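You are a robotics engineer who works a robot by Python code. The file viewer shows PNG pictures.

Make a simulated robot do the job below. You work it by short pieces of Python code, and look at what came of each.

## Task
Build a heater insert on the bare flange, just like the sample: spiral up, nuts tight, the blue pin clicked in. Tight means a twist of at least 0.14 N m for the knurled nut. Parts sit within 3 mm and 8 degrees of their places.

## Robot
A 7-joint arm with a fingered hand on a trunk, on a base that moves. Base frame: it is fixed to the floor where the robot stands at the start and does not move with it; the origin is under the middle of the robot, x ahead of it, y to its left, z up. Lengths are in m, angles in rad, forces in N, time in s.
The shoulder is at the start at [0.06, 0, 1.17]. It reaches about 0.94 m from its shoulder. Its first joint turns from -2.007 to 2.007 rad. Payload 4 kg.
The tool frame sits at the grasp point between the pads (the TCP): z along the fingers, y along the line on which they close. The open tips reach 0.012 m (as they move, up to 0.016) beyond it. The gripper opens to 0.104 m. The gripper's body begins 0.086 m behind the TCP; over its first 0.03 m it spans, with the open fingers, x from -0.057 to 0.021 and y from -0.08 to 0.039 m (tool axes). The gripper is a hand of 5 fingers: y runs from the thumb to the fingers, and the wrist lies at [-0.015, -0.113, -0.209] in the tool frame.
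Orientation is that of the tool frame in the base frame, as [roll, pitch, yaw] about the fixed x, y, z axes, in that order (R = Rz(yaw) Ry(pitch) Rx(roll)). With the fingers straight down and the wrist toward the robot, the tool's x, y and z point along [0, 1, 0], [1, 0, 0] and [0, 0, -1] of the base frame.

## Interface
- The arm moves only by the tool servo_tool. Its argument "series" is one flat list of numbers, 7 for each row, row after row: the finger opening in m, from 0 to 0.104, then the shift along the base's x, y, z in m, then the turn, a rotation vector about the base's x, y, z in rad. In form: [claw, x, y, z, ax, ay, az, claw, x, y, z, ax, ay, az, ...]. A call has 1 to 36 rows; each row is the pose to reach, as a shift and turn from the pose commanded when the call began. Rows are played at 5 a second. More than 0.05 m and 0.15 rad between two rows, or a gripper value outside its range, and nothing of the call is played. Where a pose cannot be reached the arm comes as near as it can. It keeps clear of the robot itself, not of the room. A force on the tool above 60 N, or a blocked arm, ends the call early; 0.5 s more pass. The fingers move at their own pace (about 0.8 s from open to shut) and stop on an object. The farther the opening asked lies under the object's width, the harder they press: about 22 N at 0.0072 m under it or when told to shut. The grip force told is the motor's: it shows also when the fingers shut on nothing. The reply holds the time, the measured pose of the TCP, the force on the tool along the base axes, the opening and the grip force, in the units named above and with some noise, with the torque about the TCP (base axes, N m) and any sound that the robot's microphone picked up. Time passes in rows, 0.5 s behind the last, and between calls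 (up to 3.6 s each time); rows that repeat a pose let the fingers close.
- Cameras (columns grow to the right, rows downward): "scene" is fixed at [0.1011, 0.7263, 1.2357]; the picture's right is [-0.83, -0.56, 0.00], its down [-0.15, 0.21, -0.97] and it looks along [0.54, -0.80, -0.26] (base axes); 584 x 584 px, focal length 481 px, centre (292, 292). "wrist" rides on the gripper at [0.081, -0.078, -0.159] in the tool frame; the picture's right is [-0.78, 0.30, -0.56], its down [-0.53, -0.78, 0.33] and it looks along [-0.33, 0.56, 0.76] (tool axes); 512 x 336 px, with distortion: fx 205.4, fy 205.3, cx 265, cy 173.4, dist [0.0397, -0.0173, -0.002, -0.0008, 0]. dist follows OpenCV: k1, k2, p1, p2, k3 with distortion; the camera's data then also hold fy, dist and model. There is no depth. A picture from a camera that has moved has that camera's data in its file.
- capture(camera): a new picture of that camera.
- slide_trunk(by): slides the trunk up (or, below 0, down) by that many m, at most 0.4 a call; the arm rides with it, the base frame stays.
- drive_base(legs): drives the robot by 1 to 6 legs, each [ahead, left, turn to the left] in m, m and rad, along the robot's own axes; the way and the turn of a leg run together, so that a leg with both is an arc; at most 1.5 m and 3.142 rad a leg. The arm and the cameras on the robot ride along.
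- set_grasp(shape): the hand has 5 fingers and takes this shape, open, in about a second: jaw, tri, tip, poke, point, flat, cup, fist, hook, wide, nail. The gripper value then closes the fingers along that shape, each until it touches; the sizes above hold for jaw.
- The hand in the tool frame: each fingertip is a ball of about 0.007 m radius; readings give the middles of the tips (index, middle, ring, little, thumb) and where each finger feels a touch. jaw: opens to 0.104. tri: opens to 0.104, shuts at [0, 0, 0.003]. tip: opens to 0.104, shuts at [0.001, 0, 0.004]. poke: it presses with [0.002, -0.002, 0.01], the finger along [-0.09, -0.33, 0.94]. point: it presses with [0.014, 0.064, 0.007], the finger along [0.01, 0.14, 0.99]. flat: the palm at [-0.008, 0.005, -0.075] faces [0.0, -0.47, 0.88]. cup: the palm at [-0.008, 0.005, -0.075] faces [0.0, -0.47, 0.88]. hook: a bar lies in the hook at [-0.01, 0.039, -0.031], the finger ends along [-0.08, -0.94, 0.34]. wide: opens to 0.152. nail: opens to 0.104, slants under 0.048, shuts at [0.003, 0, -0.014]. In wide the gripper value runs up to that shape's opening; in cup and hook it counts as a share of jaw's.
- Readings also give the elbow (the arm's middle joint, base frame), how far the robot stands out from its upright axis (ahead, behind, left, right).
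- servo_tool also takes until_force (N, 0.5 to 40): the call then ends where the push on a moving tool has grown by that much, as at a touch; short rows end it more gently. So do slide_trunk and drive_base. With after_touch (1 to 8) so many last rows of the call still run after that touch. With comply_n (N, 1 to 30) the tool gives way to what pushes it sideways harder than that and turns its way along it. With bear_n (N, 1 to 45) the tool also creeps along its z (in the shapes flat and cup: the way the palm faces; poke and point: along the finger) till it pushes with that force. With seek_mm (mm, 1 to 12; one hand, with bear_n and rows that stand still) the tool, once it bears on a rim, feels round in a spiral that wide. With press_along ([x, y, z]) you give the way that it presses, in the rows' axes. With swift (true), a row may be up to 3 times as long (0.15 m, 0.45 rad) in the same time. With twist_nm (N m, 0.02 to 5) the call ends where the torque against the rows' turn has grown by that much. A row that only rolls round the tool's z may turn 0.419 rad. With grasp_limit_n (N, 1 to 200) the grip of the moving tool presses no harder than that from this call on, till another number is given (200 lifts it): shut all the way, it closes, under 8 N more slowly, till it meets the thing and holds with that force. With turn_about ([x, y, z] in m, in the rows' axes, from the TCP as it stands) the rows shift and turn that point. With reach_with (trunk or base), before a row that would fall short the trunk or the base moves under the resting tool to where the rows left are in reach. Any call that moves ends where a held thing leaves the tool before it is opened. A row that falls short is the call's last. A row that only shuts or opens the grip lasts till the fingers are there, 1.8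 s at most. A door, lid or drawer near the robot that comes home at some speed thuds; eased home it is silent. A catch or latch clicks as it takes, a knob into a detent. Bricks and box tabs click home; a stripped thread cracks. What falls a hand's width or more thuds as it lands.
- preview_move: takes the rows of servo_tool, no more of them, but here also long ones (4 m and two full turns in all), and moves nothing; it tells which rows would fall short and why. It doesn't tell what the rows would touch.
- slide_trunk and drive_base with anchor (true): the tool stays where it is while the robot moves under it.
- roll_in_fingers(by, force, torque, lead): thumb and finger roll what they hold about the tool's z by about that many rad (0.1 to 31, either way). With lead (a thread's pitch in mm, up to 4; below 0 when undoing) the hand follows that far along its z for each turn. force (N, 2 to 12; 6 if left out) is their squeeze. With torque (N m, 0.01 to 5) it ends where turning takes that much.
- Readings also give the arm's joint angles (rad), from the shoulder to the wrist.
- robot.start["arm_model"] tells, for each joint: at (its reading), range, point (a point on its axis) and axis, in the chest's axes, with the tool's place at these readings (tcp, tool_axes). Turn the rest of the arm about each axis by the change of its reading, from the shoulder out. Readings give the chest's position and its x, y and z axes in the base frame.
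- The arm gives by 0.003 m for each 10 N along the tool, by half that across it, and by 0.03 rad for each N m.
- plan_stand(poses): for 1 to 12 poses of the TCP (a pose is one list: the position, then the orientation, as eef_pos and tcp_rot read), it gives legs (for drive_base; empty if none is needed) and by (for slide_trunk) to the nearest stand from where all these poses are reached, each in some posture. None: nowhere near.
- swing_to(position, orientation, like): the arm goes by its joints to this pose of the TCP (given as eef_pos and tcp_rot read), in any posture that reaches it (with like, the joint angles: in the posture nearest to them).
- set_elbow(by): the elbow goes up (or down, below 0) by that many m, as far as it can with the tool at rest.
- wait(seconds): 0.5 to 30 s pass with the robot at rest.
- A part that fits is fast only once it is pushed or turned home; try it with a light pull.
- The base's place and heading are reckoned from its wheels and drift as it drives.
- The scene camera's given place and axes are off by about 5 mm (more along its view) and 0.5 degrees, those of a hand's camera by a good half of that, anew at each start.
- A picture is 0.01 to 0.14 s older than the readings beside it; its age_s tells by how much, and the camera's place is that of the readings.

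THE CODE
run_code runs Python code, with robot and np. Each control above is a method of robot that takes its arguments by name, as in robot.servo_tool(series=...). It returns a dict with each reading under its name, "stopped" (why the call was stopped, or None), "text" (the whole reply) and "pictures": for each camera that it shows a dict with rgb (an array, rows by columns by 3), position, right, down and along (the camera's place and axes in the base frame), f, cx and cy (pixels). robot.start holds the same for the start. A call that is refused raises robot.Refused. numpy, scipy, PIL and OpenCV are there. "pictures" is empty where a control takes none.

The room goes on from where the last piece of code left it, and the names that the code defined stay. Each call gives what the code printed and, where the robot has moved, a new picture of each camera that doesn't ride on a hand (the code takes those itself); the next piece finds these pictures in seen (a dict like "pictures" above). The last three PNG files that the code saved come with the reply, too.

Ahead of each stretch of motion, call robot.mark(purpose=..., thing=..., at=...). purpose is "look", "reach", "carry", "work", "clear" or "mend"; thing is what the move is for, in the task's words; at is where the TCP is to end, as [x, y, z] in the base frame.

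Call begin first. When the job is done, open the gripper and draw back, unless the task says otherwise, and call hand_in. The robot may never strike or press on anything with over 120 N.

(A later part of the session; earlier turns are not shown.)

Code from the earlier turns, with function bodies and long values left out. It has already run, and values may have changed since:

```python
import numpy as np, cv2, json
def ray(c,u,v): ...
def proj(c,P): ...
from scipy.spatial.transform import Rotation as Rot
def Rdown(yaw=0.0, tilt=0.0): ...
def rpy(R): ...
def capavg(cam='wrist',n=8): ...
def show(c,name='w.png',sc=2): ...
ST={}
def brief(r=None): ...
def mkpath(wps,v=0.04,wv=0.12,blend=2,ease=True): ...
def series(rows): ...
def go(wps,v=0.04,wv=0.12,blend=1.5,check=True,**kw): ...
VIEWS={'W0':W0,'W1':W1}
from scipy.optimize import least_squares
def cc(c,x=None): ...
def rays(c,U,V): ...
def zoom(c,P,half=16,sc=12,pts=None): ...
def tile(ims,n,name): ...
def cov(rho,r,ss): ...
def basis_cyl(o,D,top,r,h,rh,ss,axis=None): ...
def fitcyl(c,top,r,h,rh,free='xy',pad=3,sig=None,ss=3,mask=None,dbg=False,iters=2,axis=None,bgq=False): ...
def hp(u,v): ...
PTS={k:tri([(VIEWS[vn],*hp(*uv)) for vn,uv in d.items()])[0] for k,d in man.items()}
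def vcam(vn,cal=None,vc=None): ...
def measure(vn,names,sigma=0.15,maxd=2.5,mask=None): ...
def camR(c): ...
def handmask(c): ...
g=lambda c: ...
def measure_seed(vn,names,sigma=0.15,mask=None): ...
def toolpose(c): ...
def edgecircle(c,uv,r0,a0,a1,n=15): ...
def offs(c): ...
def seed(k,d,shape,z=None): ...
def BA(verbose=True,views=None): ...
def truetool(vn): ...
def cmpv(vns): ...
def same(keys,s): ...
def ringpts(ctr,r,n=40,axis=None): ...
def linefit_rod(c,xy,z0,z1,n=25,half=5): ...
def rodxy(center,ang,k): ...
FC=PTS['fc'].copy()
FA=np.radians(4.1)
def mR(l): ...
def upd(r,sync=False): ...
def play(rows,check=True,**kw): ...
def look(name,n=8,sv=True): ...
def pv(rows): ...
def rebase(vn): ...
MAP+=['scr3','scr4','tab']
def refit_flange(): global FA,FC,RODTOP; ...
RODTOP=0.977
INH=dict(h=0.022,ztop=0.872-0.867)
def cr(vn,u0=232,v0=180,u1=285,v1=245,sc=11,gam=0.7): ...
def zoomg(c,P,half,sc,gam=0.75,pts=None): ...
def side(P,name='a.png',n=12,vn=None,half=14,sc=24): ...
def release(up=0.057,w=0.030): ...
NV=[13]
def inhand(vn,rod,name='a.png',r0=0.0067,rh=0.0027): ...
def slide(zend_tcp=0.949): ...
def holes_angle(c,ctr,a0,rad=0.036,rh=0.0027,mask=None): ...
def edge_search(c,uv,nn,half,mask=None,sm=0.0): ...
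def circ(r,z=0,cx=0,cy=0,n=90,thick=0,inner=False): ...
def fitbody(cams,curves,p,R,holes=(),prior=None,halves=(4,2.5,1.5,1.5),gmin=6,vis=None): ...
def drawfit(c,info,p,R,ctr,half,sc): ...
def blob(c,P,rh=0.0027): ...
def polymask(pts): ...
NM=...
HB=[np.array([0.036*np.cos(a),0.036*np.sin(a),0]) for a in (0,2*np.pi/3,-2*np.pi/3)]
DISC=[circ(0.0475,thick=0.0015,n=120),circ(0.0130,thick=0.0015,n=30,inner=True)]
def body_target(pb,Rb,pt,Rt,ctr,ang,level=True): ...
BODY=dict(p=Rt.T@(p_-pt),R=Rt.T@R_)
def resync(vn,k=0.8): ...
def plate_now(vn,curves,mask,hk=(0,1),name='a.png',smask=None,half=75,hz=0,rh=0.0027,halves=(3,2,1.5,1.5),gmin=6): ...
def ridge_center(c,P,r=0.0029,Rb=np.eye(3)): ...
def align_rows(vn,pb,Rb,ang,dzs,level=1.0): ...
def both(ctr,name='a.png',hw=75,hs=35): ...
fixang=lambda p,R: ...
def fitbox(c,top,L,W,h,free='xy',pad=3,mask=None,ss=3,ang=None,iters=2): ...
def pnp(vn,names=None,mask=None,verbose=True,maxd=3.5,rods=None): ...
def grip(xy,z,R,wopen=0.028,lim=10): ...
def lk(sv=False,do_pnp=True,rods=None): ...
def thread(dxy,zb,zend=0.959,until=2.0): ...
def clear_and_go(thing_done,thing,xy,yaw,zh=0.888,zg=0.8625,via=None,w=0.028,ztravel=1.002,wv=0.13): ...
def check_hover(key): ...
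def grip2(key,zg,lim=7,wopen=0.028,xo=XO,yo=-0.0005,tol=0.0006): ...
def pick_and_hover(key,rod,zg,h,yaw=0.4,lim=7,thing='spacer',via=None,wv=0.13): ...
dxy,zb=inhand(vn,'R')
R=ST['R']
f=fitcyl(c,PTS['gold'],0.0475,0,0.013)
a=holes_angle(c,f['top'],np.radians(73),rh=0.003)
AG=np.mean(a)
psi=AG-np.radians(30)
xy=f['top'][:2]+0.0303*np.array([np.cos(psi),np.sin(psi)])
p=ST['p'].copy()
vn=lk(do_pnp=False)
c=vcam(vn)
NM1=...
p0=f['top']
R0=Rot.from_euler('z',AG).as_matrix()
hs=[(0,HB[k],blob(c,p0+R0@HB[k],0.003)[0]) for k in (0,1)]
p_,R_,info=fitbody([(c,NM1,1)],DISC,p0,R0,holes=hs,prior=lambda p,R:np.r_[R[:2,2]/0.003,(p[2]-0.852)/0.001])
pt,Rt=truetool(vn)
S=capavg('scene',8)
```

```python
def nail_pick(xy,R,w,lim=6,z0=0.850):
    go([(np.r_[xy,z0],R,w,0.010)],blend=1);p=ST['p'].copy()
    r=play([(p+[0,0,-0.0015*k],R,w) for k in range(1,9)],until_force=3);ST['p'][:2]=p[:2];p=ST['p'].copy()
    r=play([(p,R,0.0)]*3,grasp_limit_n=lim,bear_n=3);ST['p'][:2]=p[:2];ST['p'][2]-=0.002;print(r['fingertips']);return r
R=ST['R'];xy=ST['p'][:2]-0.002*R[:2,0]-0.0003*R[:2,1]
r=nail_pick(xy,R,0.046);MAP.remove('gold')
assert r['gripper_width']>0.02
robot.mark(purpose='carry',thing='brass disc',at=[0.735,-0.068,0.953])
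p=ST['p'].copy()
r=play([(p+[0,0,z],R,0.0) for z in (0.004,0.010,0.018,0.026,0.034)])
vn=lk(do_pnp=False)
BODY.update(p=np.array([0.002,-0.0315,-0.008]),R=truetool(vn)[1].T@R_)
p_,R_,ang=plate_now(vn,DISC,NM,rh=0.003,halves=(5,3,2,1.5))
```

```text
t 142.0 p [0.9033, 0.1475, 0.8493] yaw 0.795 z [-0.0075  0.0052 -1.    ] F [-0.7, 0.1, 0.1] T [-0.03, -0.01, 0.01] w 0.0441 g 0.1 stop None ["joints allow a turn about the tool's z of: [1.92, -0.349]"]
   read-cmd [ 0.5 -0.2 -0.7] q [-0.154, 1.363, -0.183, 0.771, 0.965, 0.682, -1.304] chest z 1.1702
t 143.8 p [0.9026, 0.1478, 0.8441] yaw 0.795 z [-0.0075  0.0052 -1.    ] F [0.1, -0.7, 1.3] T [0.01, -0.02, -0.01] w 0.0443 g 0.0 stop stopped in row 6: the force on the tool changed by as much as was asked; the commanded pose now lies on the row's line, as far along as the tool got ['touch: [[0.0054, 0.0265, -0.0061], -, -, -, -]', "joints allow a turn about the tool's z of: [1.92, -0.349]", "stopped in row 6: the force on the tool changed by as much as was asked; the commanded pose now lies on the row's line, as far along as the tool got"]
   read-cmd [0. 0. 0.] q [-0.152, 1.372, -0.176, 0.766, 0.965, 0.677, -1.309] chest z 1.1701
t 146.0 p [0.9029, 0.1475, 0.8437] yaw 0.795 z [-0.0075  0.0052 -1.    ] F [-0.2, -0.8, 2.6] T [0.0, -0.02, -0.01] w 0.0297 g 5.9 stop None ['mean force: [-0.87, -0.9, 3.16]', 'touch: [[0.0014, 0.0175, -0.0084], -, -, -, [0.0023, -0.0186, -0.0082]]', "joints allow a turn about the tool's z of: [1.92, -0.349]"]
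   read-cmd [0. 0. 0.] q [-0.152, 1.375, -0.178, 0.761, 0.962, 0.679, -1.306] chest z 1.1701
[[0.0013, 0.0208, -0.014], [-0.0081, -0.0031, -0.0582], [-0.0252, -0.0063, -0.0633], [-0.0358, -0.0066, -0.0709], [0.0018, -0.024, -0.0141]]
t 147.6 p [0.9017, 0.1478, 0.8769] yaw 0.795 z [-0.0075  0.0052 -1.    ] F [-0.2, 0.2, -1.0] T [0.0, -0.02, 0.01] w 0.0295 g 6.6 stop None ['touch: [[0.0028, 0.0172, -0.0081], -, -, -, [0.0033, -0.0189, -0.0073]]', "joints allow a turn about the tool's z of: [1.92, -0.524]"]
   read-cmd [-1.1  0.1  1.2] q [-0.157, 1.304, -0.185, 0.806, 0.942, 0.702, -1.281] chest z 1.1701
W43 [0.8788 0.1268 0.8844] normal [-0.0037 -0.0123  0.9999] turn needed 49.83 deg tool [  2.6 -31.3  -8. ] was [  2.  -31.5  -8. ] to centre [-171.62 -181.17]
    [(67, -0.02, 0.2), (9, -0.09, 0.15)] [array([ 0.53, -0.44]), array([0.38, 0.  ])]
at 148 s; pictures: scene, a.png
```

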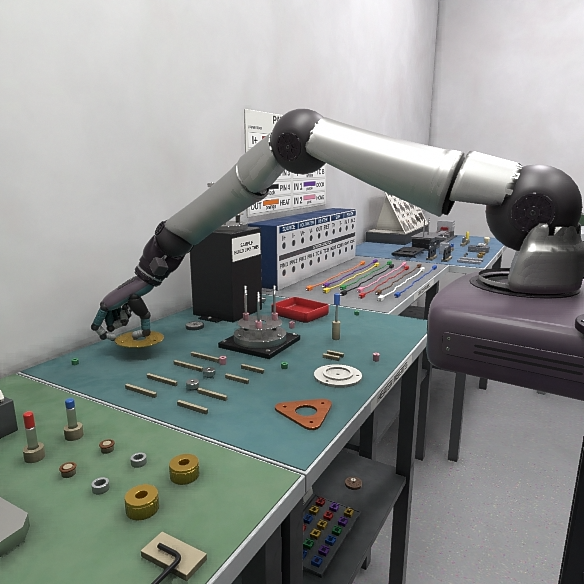

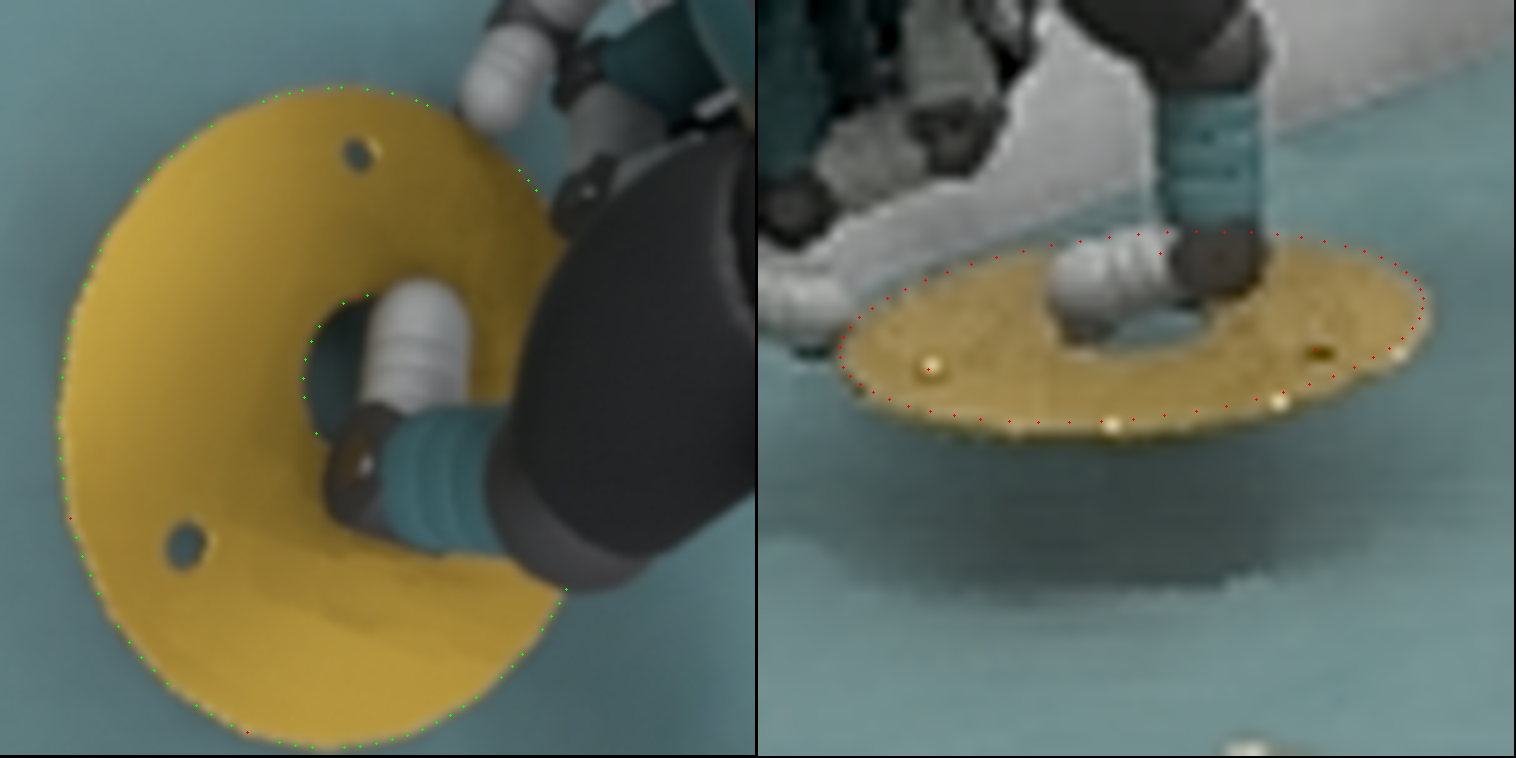

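```python
pt,Rt=truetool(vn);BODY.update(p=Rt.T@(p_-pt),R=Rt.T@R_)
tp_,tR_,D=body_target(p_,R_,pt,Rt,np.r_[FC[:2],RODTOP+0.009],FA,level=False);tR_=D@ST['R'];print(tp_,np.degrees(np.arctan2(tR_[1,1],tR_[0,1])))
p=ST['p'].copy();Rm_=Rot.from_rotvec(0.6*Rot.from_matrix(D).as_rotvec()).as_matrix()@ST['R']
go([(p+[-0.01,-0.005,0.04],None,None,0.025),((0.81,0.06,0.992),Rm_,None,0.035),(tp_+[0.01,0.02,0.012],tR_,None,0.03),(tp_,tR_,None,0.012),(tp_,tR_,None)],wv=0.11,blend=2)
STACK=0.914
vn=lk(True);print(ST['r']['fingertips'])
p_,R_,ang=plate_now(vn,DISC,NM,rh=0.003)
```

```text
[ 0.7345 -0.0697  0.978 ] -24.564984236863513
t 151.5 p [0.7343, -0.0691, 0.9794] yaw -0.431 z [-0.0005  0.0002 -1.    ] F [-0.2, -0.2, -0.9] T [-0.02, -0.04, -0.02] w 0.0284 g 6.3 stop None ['touch: [[0.0018, 0.0167, -0.007], -, -, -, [0.0015, -0.0177, -0.006]]', "joints allow a turn about the tool's z of: [2.967, -3.491]"]
   read-cmd [-0.2  0.6  1.4] q [-0.435, 0.735, -0.679, 1.822, 1.075, 0.187, -0.552] chest z 1.1705
W44 n 7 med 0.09 bad [] rods [] true [ 0.7342 -0.0691  0.9794] -read [-0.1  0.   0. ] -cmd [-0.3  0.6  1.4] [ 0.2 -2.  -2.6]
[[0.002, 0.021, -0.013], [-0.0094, -0.0034, -0.0584], [-0.0252, -0.004, -0.0655], [-0.0369, -0.0054, -0.0704], [0.0012, -0.0241, -0.0144]]
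W44 [ 0.707  -0.0544  0.987 ] normal [0.0142 0.0151 0.9998] turn needed -0.45 deg tool [  1.9 -30.9  -7.7] was [  2.6 -31.3  -8. ] to centre [0.2  0.06]
    [(57, -0.0, 0.21), (11, 0.07, 0.23)] [array([ 0.01, -0.04]), array([-0.02,  0.02])]
at 152 s; pictures: scene, w.png, a.png
```

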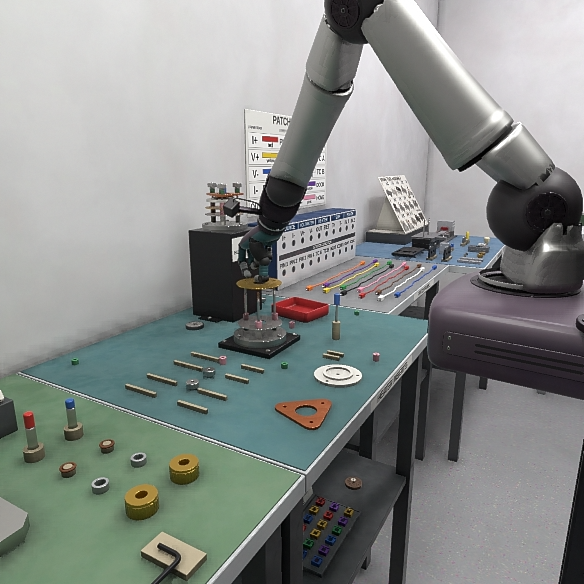

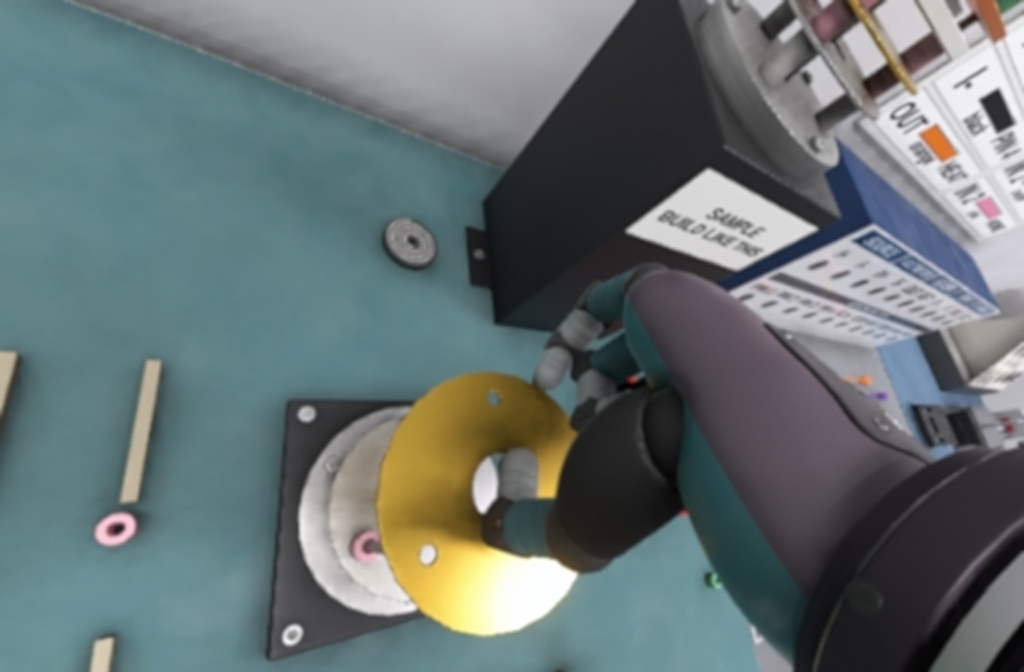

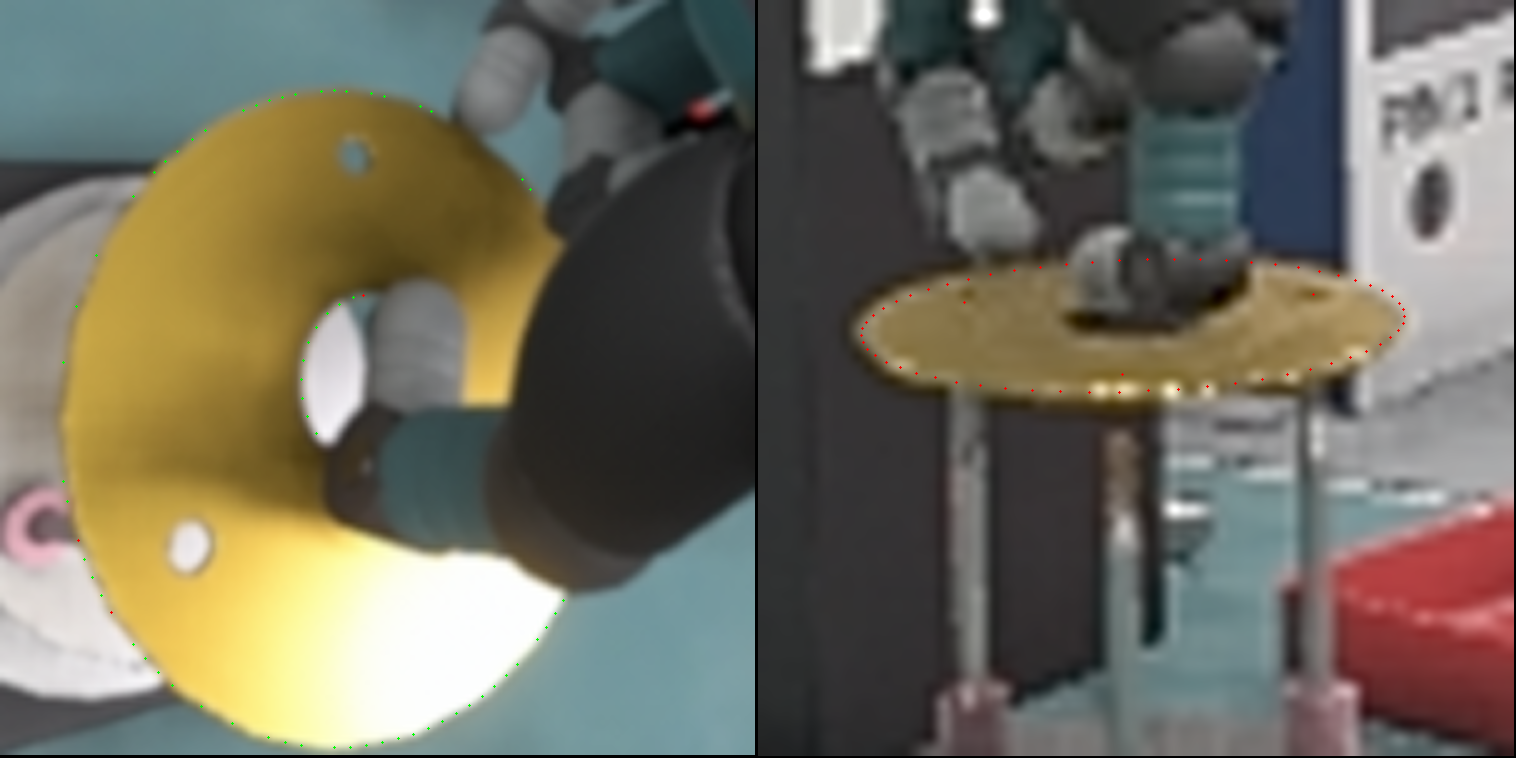

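```python
resync(vn)
dz=[-0.003,-0.006]+list(-0.006-0.00125*np.arange(1,6))+[-0.015,-0.019,-0.023,-0.026]
rows=align_rows(vn,p_,R_,ang,dz,level=0.5)
r=play(rows,until_force=2.5)
if r['stopped']: ST['p'][:2]=rows[-1][0][:2]
vn=both(np.r_[FC[:2],ST['p'][2]+0.007])
```

```text
t 154.6 p [0.735, -0.0686, 0.9531] yaw -0.439 z [ 0.0062  0.007  -1.    ] F [0.1, 0.7, -1.3] T [-0.02, 0.02, 0.03] w 0.0282 g 6.0 stop None ['touch: [[0.0003, 0.017, -0.0073], -, -, -, [0.0019, -0.0187, -0.0066]]', "joints allow a turn about the tool's z of: [0.0, 0.0]"]
   read-cmd [ 0.6  0.7 -0.1] q [-0.295, 0.74, -0.489, 1.829, 1.124, 0.061, -0.641] chest z 1.1705
at 155 s; pictures: scene, a.png
```

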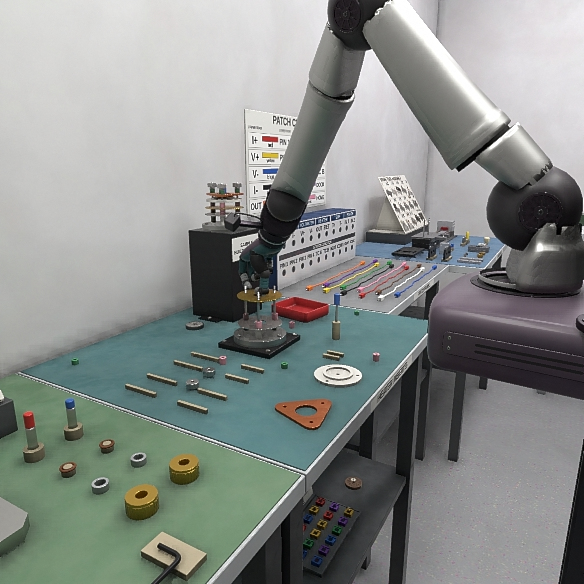

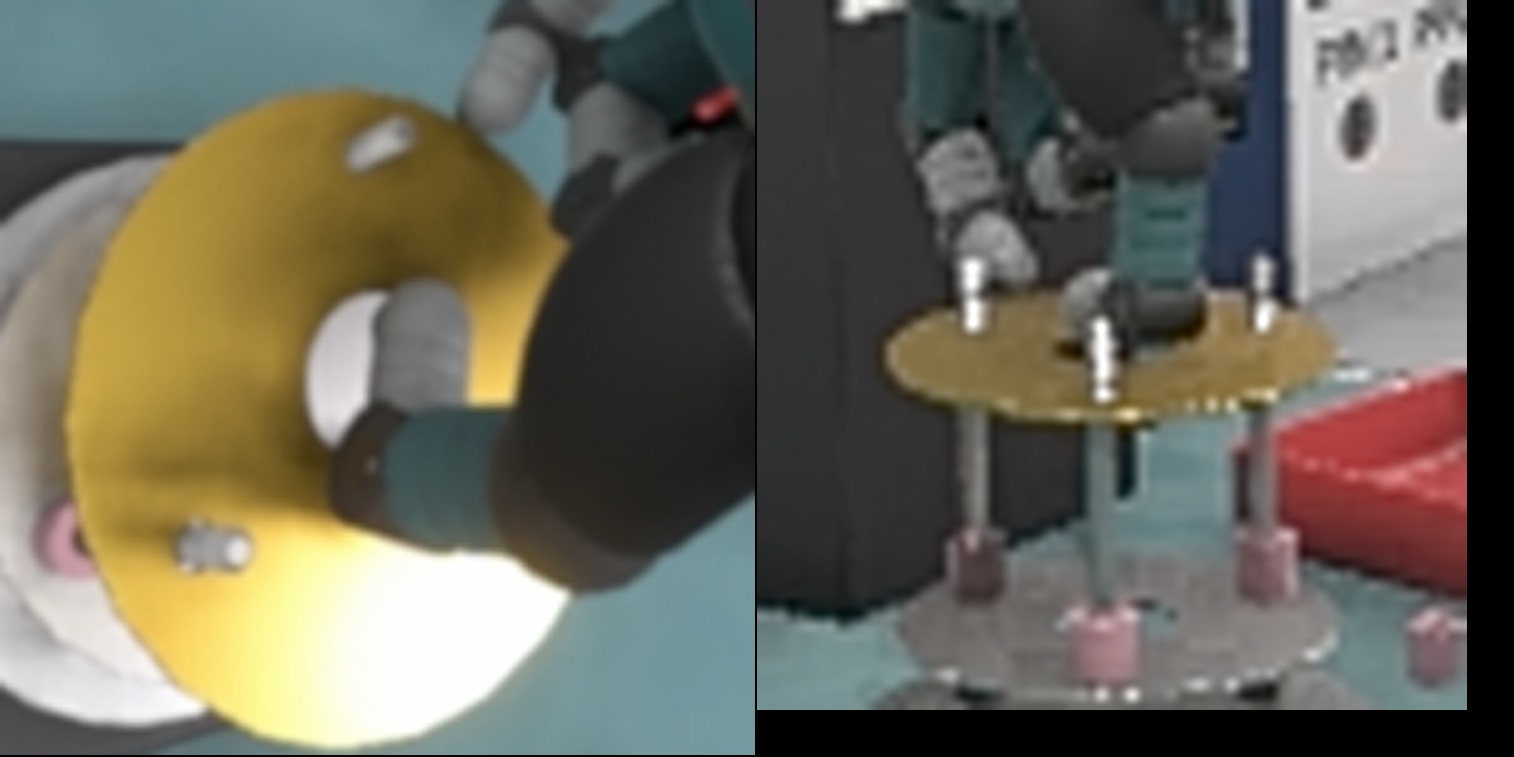

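```python
p=ST['p'].copy();R=ST['R'];pd=PTS['pinkD']
robot.mark(purpose='clear',thing='brass disc',at=[float(p[0]),float(p[1]),1.0])
play([(p,R,0.040),(p+[0,0,0.003],R,0.040)])
go([(np.r_[p[:2],1.002],R,0.040,0.022),((0.71,0.04,1.01),Rdown(-1.1),0.07)],blend=1.5)
robot.mark(purpose='reach',thing='pink spacer',at=[float(pd[0]),float(pd[1]),0.862])
upd(robot.set_grasp(shape='tip'));ST['w']=0.104
Rn=Rdown(-1.25)
go([(np.r_[pd[:2],0.995],Rn,0.035,0.012),(np.r_[pd[:2],0.92],Rn,0.028),(np.r_[pd[:2],0.888],Rn,0.028,0.02),(np.r_[pd[:2],0.888],Rn,0.028)])
vn=check_hover('pinkD')
```

```text
t 156.2 p [0.7332, -0.0687, 0.9557] yaw -0.441 z [ 0.0052  0.0097 -0.9999] F [-0.4, -0.4, 0.1] T [0.01, -0.01, 0.03] w 0.0414 g 0.0 stop None ["joints allow a turn about the tool's z of: [2.967, 0.0]"]
   read-cmd [-1.2  0.6 -0.5] q [-0.307, 0.738, -0.504, 1.829, 1.121, 0.073, -0.634] chest z 1.1705
t 158.8 p [0.7091, 0.0407, 1.0101] yaw -1.098 z [ 0.0025 -0.0027 -1.    ] F [0.3, 0.1, 0.2] T [0.0, -0.01, 0.01] w 0.0697 g 0.0 stop None ["joints allow a turn about the tool's z of: [2.094, -4.538]"]
   read-cmd [-0.9  0.7  0.1] q [-1.121, 1.258, -1.424, 1.674, 0.824, 0.89, 0.789] chest z 1.1717
t 162.3 p [0.7013, 0.073, 0.8874] yaw -1.245 z [ 0.0052  0.0001 -1.    ] F [-0.2, -1.0, -0.2] T [-0.06, 0.01, 0.0] w 0.0286 g 0.1 stop None ["joints allow a turn about the tool's z of: [2.094, -0.698]"]
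   read-cmd [-0.3  1.1 -0.6] q [-1.134, 1.51, -1.293, 1.588, 0.927, 0.901, 1.089] chest z 1.172
W46 n 11 med 0.26 bad ['pin', 'nut1', 'D1'] rods [] true [0.701  0.0716 0.8863] -read [-0.3 -1.4 -1.1] -cmd [-0.6 -0.3 -1.7] [-2.1 -6.4  1.4]
pinkD [0.7016 0.0719 0.864 ] map [0.7016 0.0719 0.864 ] rms 8.3 tool [ 0.6 -0.1 22.3]
at 162 s; pictures: scene, a.png
```

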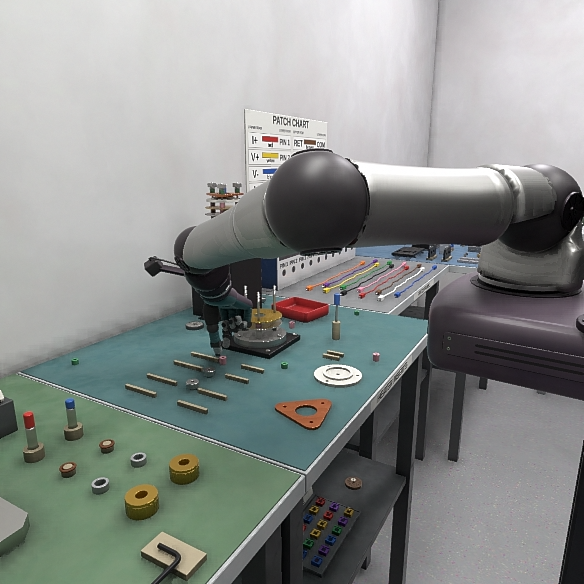

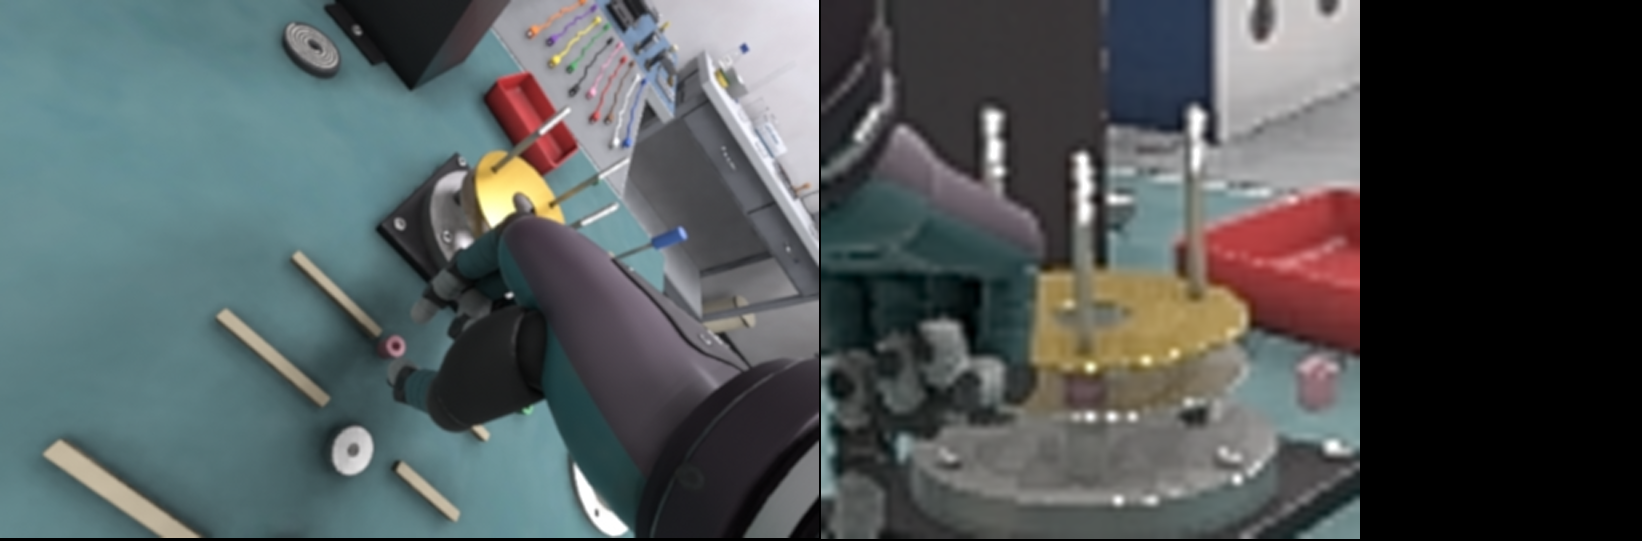

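```python
STACK=0.916
vn=pick_and_hover('pinkD','L',0.862,0.014,yaw=0.2,thing='pink spacer',via=[((0.70,0.068,0.99),Rdown(-0.8),None),((0.692,0.02,1.012),Rdown(0.1),None)],wv=0.14)
dxy,zb=inhand(vn,'L')
```

```text
t 163.3 p [0.702, 0.0707, 0.8628] yaw -1.245 z [ 0.0059 -0.0018 -1.    ] F [-0.1, -0.6, 0.1] T [-0.01, 0.0, 0.01] w 0.028 g 0.1 stop None ['touch: [[0.0028, 0.0227, 0.0131], -, -, -, -]', "joints allow a turn about the tool's z of: [2.094, -0.698]"]
   read-cmd [ 1.  -0.4  0.8] q [-1.122, 1.545, -1.257, 1.571, 0.942, 0.869, 1.114] chest z 1.172
   before shutting, in tool [ 0.6 -0.5 -1.5] rms 6.4 [-0.0001, 0.0209, 0.0031] [-0.0001, -0.022, 0.0027]
t 164.7 p [0.7019, 0.0709, 0.8626] yaw -1.245 z [ 0.0052  0.0001 -1.    ] F [0.4, 0.5, 0.6] T [0.0, 0.03, 0.01] w 0.009 g 7.1 stop None ['mean force: [0.12, -0.16, 0.89]', 'touch: [[0.0009, 0.0041, 0.0036], -, -, -, [0.0011, -0.0086, 0.0038]]', "joints allow a turn about the tool's z of: [2.094, -0.698]"]
   read-cmd [ 0.9 -0.2  0.6] q [-1.122, 1.545, -1.257, 1.571, 0.942, 0.869, 1.114] chest z 1.1719
t 168.2 p [0.6879, -0.025, 0.9969] yaw 0.200 z [ 0.0017  0.0044 -1.    ] F [0.2, 0.0, -0.8] T [0.04, -0.01, -0.02] w 0.0061 g 6.8 stop None ['touch: [[0.0014, 0.0044, 0.0036], -, -, -, [0.0002, -0.0079, 0.0036]]', "joints allow a turn about the tool's z of: [3.665, -3.316]"]
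   read-cmd [ 1.  -0.4 -0.1] q [0.166, 0.494, 0.002, 1.965, 1.281, 0.23, -1.569] chest z 1.1708
W49 n 13 med 0.14 bad ['nut1'] rods [0.13] true [ 0.6876 -0.0245  0.9976] -read [-0.3  0.5  0.7] -cmd [0.7 0.1 0.6] [ 5.5 -0.6  1.5]
in hand (tool mm) [ 1.7 -3.5 -4.1] nominal z -2.0 tips mid [ 0.4 -3.8  3.8] rms 16.3 to rod [ 3.1 -1.1] underside 0.9877
at 168 s; pictures: scene, a.png
```

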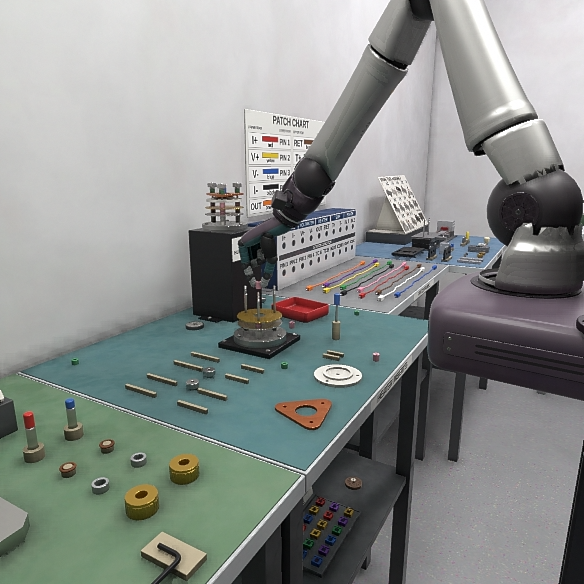

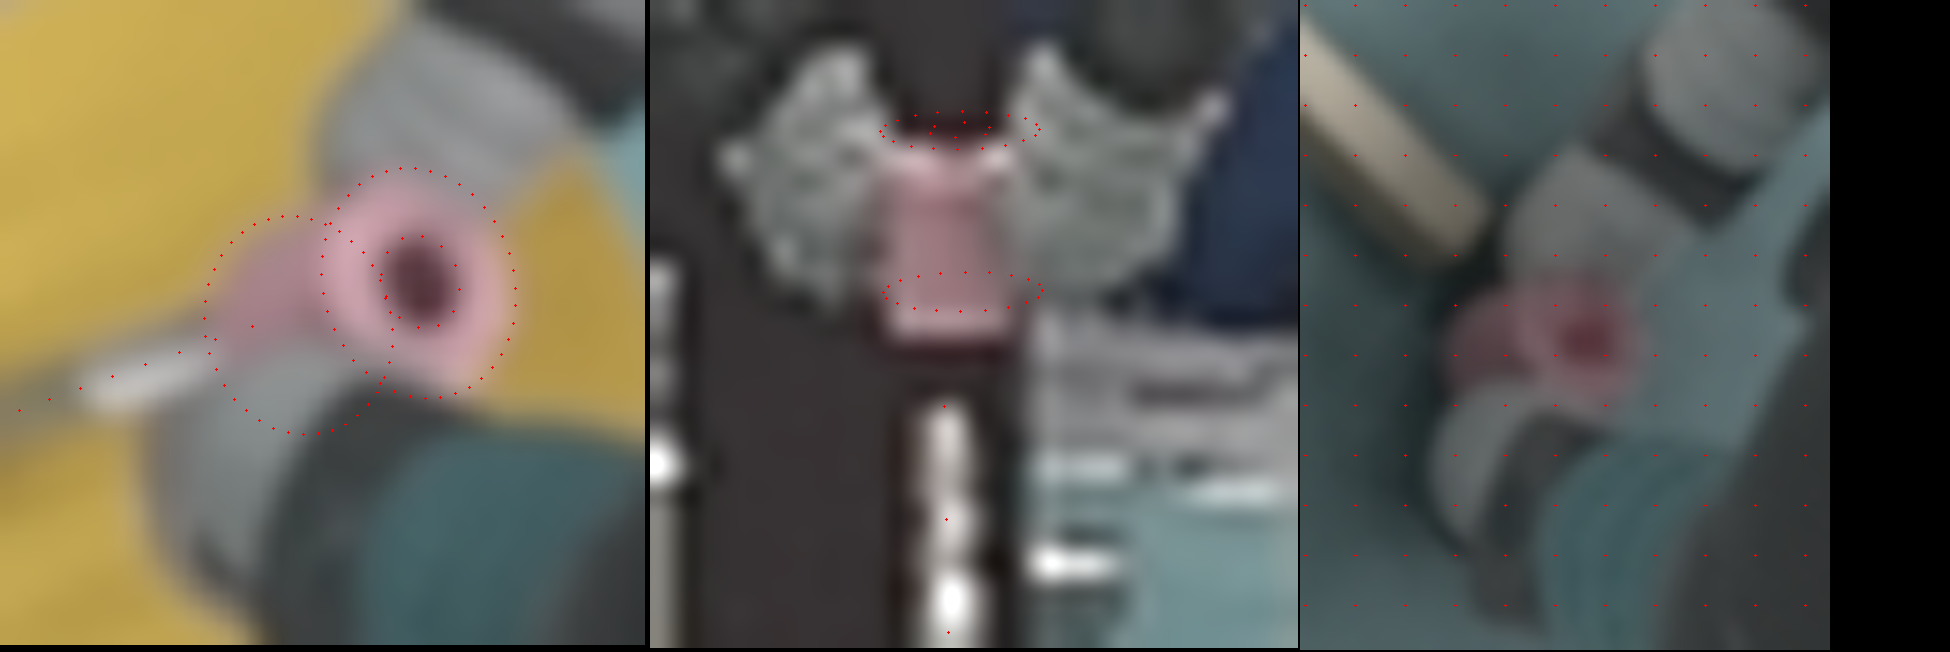

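```python
def scene_blob(S,P,col,hw=6):
    cs=cc(S);uv=proj(cs,P)[0];u0,v0=int(round(uv[0])),int(round(uv[1]));I=S['f32'][v0-hw:v0+hw+1,u0-hw:u0+hw+1]
    ch=(I[...,0]-I[...,1]) if col=='pink' else (I[...,1]-0.5*(I[...,0]+I[...,2]))
    w=np.clip(ch-0.35*ch.max(),0,0.4*ch.max());V,U=np.mgrid[-hw:hw+1,-hw:hw+1]
    return np.array([u0+(w*U).sum()/w.sum(),v0+(w*V).sum()/w.sum()])
def inhand(vn,rod,name='a.png',r0=0.0067,rh=0.0027,col='pink',draw=True):
    c=vcam(vn);pt,Rt=truetool(vn);tips=np.array(c['tips']);mid=(tips[0]+tips[4])/2;h=INH['h']
    g0=pt+Rt@np.array([0.001,-0.001,-INH['ztop']-0.0005]);best=None
    for d in ([0,0],[.0015,0],[-.0015,0],[0,.0015],[0,-.0015]):
        f=fitcyl(c,g0+np.r_[d,0],r0,0,rh,pad=1)
        if f is not None and np.linalg.norm(f['top']-g0)<0.005 and (best is None or f['rms']<best['rms']): best=f
    if 'S' not in VIEWS[vn]: VIEWS[vn]['S']=capavg('scene',12)
    S=VIEWS[vn]['S'];cs=cc(S);o,d=ray(c,*best['uv']);sb=scene_blob(S,best['top']-[0,0,h/2],col)
    def F(t):
        top=o+t[0]*d;tl=Rt.T@(top-pt);e=proj(cs,top-[0,0,h/2])[0]-sb
        return [e[0]/0.4,e[1]/0.25,(tl[1]-mid[1])/0.0012,(tl[2]+INH['ztop']+0.0003)/0.0012]
    s=least_squares(F,[np.linalg.norm(best['top']-o)],x_scale=1e-3);top=o+s.x[0]*d;tl=Rt.T@(top-pt);xy=rodxy(FC,FA,rod)
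    print(vn,'in hand',(tl*1e3).round(1),'nominal z %.1f'%(-INH['ztop']*1e3),'tips mid',(mid*1e3).round(1),'scene miss px',(proj(cs,top-[0,0,h/2])[0]-sb).round(2),'to rod',((xy-top[:2])*1e3).round(1),'underside %.4f'%(top[2]-h))
    if draw:
        pts=np.vstack([ringpts(top,r0),ringpts(top,rh,12),ringpts(top-[0,0,h],r0),np.c_[np.tile(xy,(11,1)),np.linspace(.927,.977,11)]])
        tile([zoomg(c,top-[0,0,.012],21,15,pts=pts),zoomg(cs,top-[0,0,.016],13,24,pts=pts[::2])],2,name)
    return xy-top[:2],top[2]-h
for v,rod in (('W29','B'),('W33','L'),('W40','R'),('W41','R')): inhand(v,rod,draw=False)
dxy,zb=inhand(vn,'L')
```

```text
W29 in hand [ 0.7  1.3 -1.5] nominal z -2.0 tips mid [1.  0.5 3.8] scene miss px [ 0.4  -0.07] to rod [-1.5 -0.8] underside 0.9853
W33 in hand [ 0.5 -2.  -2.3] nominal z -2.0 tips mid [ 1.3 -1.6  3.2] scene miss px [0.46 0.09] to rod [2.6 1.2] underside 0.9865
W40 in hand [ 1.5 -0.8 -1.9] nominal z -2.0 tips mid [ 0.4 -1.1  3.2] scene miss px [ 0.32 -0.01] to rod [ 1.4 -0.7] underside 0.9853
W41 in hand [ 1.8 -0.1 -1.7] nominal z -2.0 tips mid [ 1.2 -0.3  4. ] scene miss px [ 0.11 -0.06] to rod [-0.5 -0.6] underside 0.9669
W49 in hand [ 0.3 -2.1 -1.2] nominal z -2.0 tips mid [ 0.4 -3.8  3.8] scene miss px [ 0.57 -0.15] to rod [1.4 0.1] underside 0.9847
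at 168 s; pictures: a.png
```

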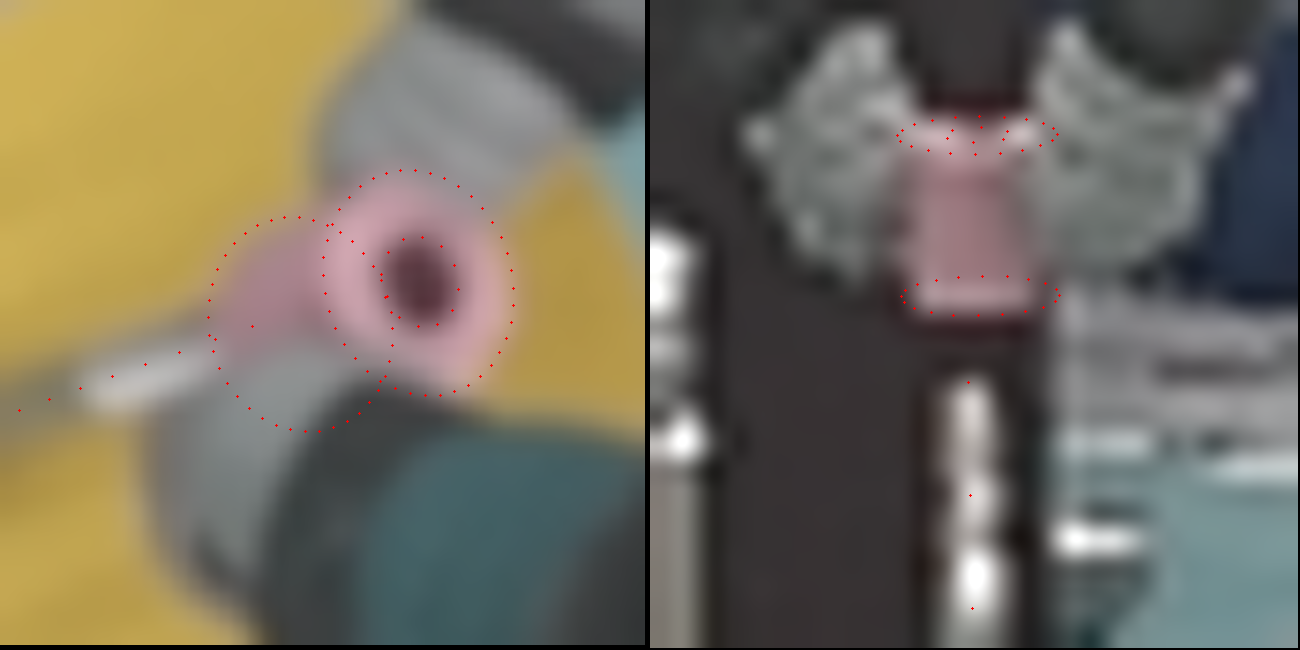

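```python
ok=thread(dxy-0.0003*ST['R'][:2,1],zb,until=2.3)
```

```text
t 170.8 p [0.6888, -0.0241, 0.9721] yaw 0.200 z [ 0.0017  0.0044 -1.    ] F [1.8, 0.4, 1.0] T [0.02, 0.0, 0.01] w 0.0061 g 7.1 stop None ['touch: [[0.0009, 0.0033, 0.0038], -, -, -, [0.0001, -0.0076, 0.0033]]', "joints allow a turn about the tool's z of: [6.283, -3.316]"]
   read-cmd [0.7 0.5 0.8] q [0.288, 0.562, 0.15, 1.969, 1.524, 0.154, -1.862] chest z 1.1708
at 171 s; pictures: scene, a.png
```

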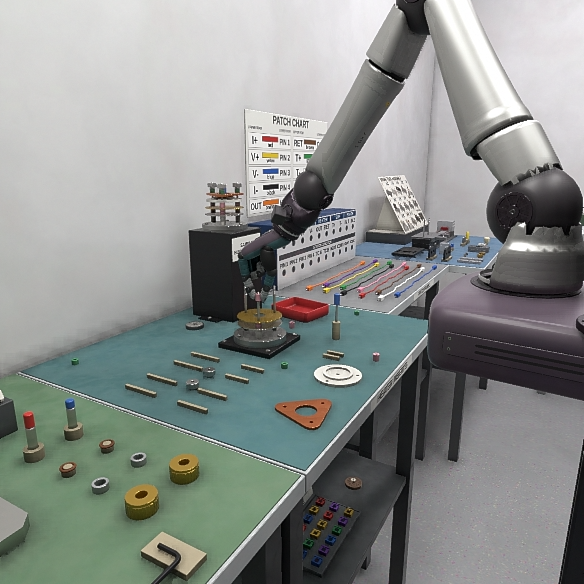

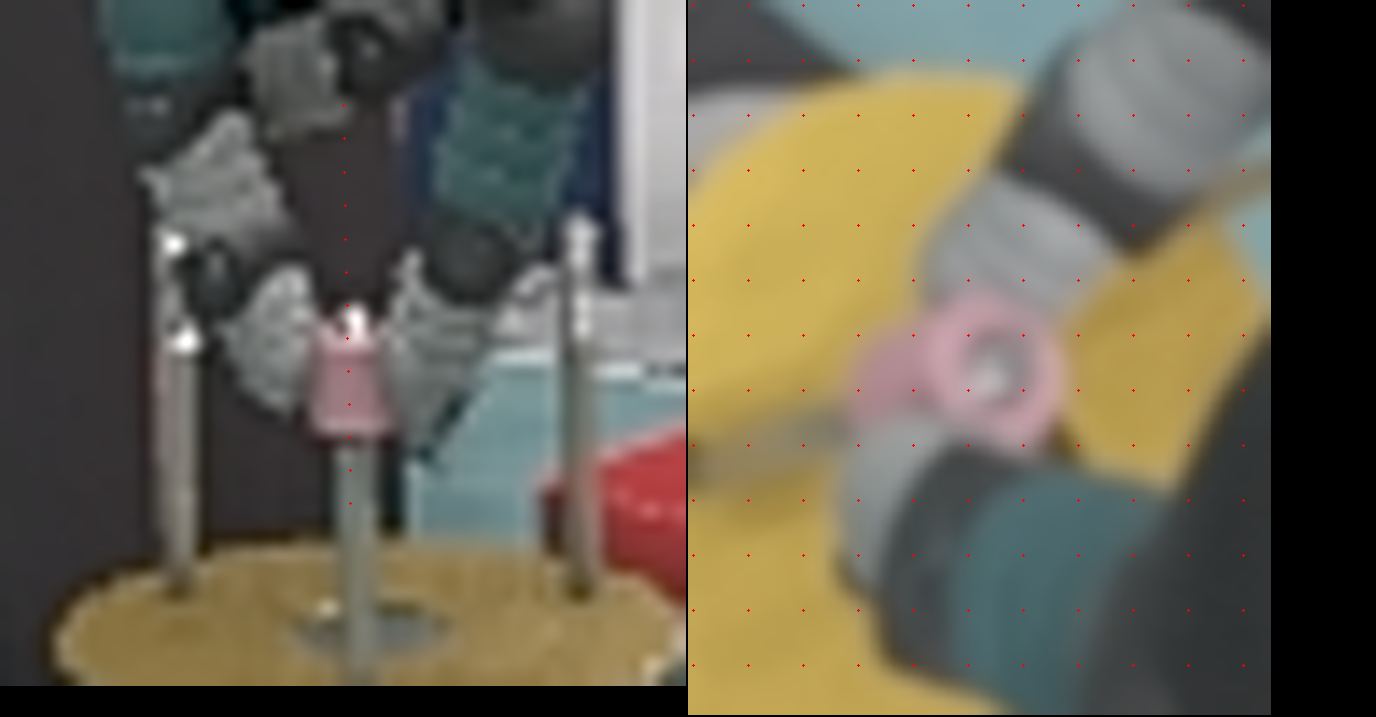

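```python
clear_and_go('pink spacer','pink spacer',PTS['pinkE'],0.15,via=[((0.705,-0.165,1.004),Rdown(0.15),0.028)])
vn=check_hover('pinkE')
```

```text
t 172.4 p [0.6885, -0.0248, 0.9751] yaw 0.200 z [ 0.0017  0.0044 -1.    ] F [0.2, 0.2, -0.2] T [-0.01, -0.01, 0.0] w 0.0302 g 0.0 stop None ["joints allow a turn about the tool's z of: [6.283, -3.316]"]
   read-cmd [ 0.4 -0.2 -0.2] q [0.271, 0.552, 0.129, 1.967, 1.466, 0.166, -1.796] chest z 1.1708
t 175.5 p [0.7078, -0.1812, 0.8879] yaw 0.155 z [-0.0014  0.0048 -1.    ] F [-0.8, -0.1, -0.8] T [0.02, 0.02, 0.01] w 0.0302 g 0.0 stop None ["joints allow a turn about the tool's z of: [0.175, -2.618]"]
   read-cmd [-1.1 -1.2 -0.1] q [0.552, 0.878, 0.084, 1.707, 1.475, 0.323, -2.049] chest z 1.1716
W51 n 5 med 0.16 bad ['tab'] rods [] true [ 0.7084 -0.1807  0.8885] -read [0.6 0.5 0.6] -cmd [-0.6 -0.7  0.5] [ 1.2 -2.8  2.4]
pinkE [ 0.709  -0.18    0.8641] map [ 0.7089 -0.18    0.8641] rms 5.7 tool [ 0.6  0.7 24.4]
at 176 s; pictures: scene, a.png
```

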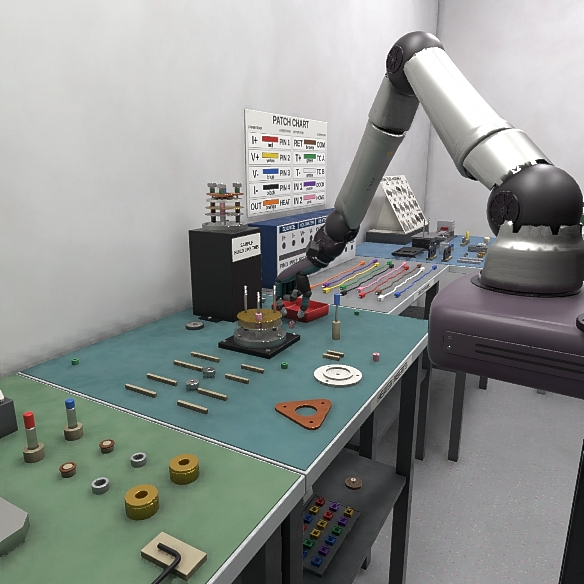

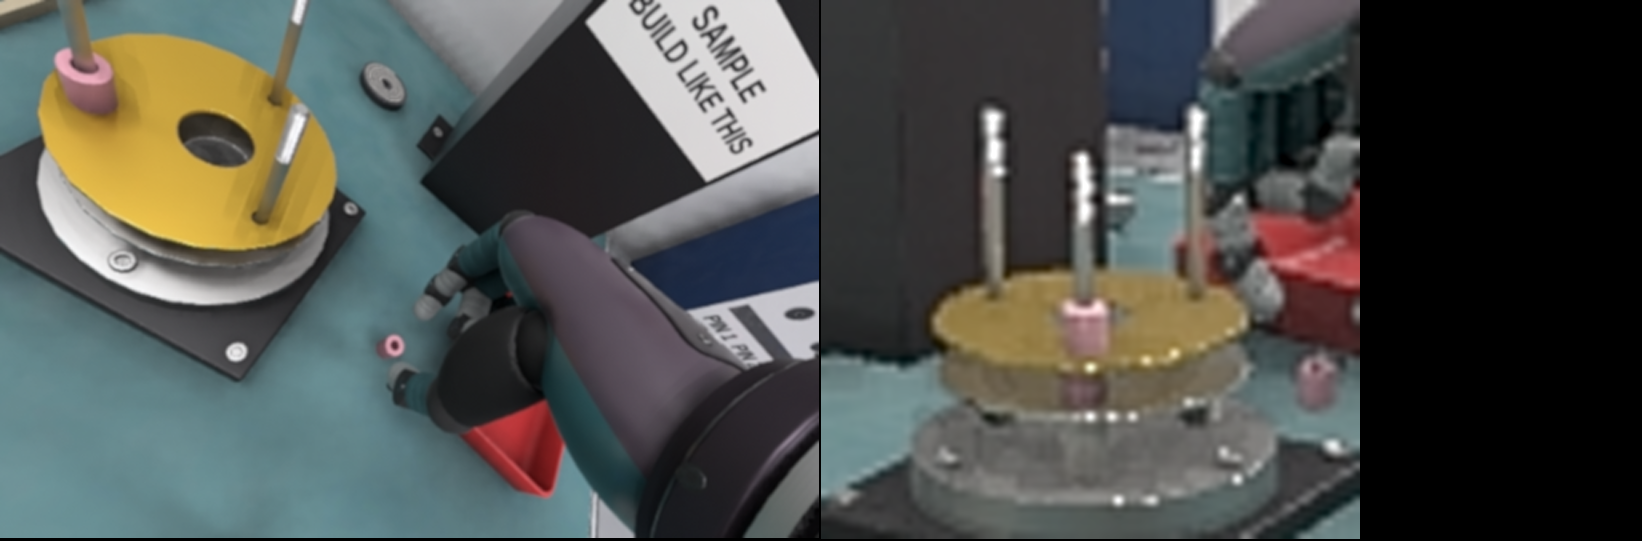

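```python
vn=pick_and_hover('pinkE','B',0.862,0.014,thing='pink spacer',via=[((0.712,-0.172,0.98),Rdown(0.25),None),((0.725,-0.125,1.012),Rdown(0.4),None)])
dxy,zb=inhand(vn,'B')
```

```text
t 176.6 p [0.7106, -0.1803, 0.8618] yaw 0.155 z [-0.0014  0.0048 -1.    ] F [-0.4, -0.1, 0.1] T [-0.02, -0.02, 0.02] w 0.0302 g 0.0 stop None ["joints allow a turn about the tool's z of: [0.0, -2.618]"]
   read-cmd [ 1.   0.4 -0.2] q [0.583, 0.948, 0.126, 1.682, 1.58, 0.295, -2.189] chest z 1.1716
   before shutting, in tool [ 0.7 -1.6 -1.9] rms 6.7 [0.0002, 0.0207, 0.0031] [-0.0004, -0.022, 0.0032]
t 178.2 p [0.7102, -0.1805, 0.8619] yaw 0.155 z [-0.0014  0.0048 -1.    ] F [-0.1, -0.1, 0.9] T [-0.02, -0.03, 0.03] w 0.0083 g 6.9 stop None ['mean force: [0.36, -0.11, 0.95]', 'touch: [[0.0026, 0.0067, 0.0048], -, -, -, [0.0007, -0.0068, 0.0032]]', "joints allow a turn about the tool's z of: [0.0, -2.618]"]
   read-cmd [ 0.6  0.2 -0.1] q [0.583, 0.948, 0.126, 1.682, 1.58, 0.295, -2.19] chest z 1.1715
t 180.8 p [0.7434, -0.0506, 0.9982] yaw 0.399 z [-0.001   0.0039 -1.    ] F [0.1, -0.1, 0.6] T [0.03, -0.03, -0.01] w 0.0083 g 7.5 stop None ['touch: [[0.0004, 0.0041, 0.0038], -, -, -, [0.0012, -0.0074, 0.003]]', "joints allow a turn about the tool's z of: [3.665, -2.618]"]
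   read-cmd [0.3 1.1 1.2] q [0.201, 0.644, -0.051, 1.698, 1.037, 0.466, -1.503] chest z 1.1718
W54 n 10 med 0.11 bad ['nut1'] rods [0.14, 0.11] true [ 0.7437 -0.0502  0.9973] -read [ 0.3  0.4 -0.9] -cmd [0.6 1.4 0.3] [ 5.1  0.7 -1.7]
W54 in hand [ 1.  -0.9 -2.1] nominal z -2.0 tips mid [ 0.2 -1.4  3.5] scene miss px [0.37 0.01] to rod [ 0.6 -2. ] underside 0.9854
at 181 s; pictures: scene, a.png
```

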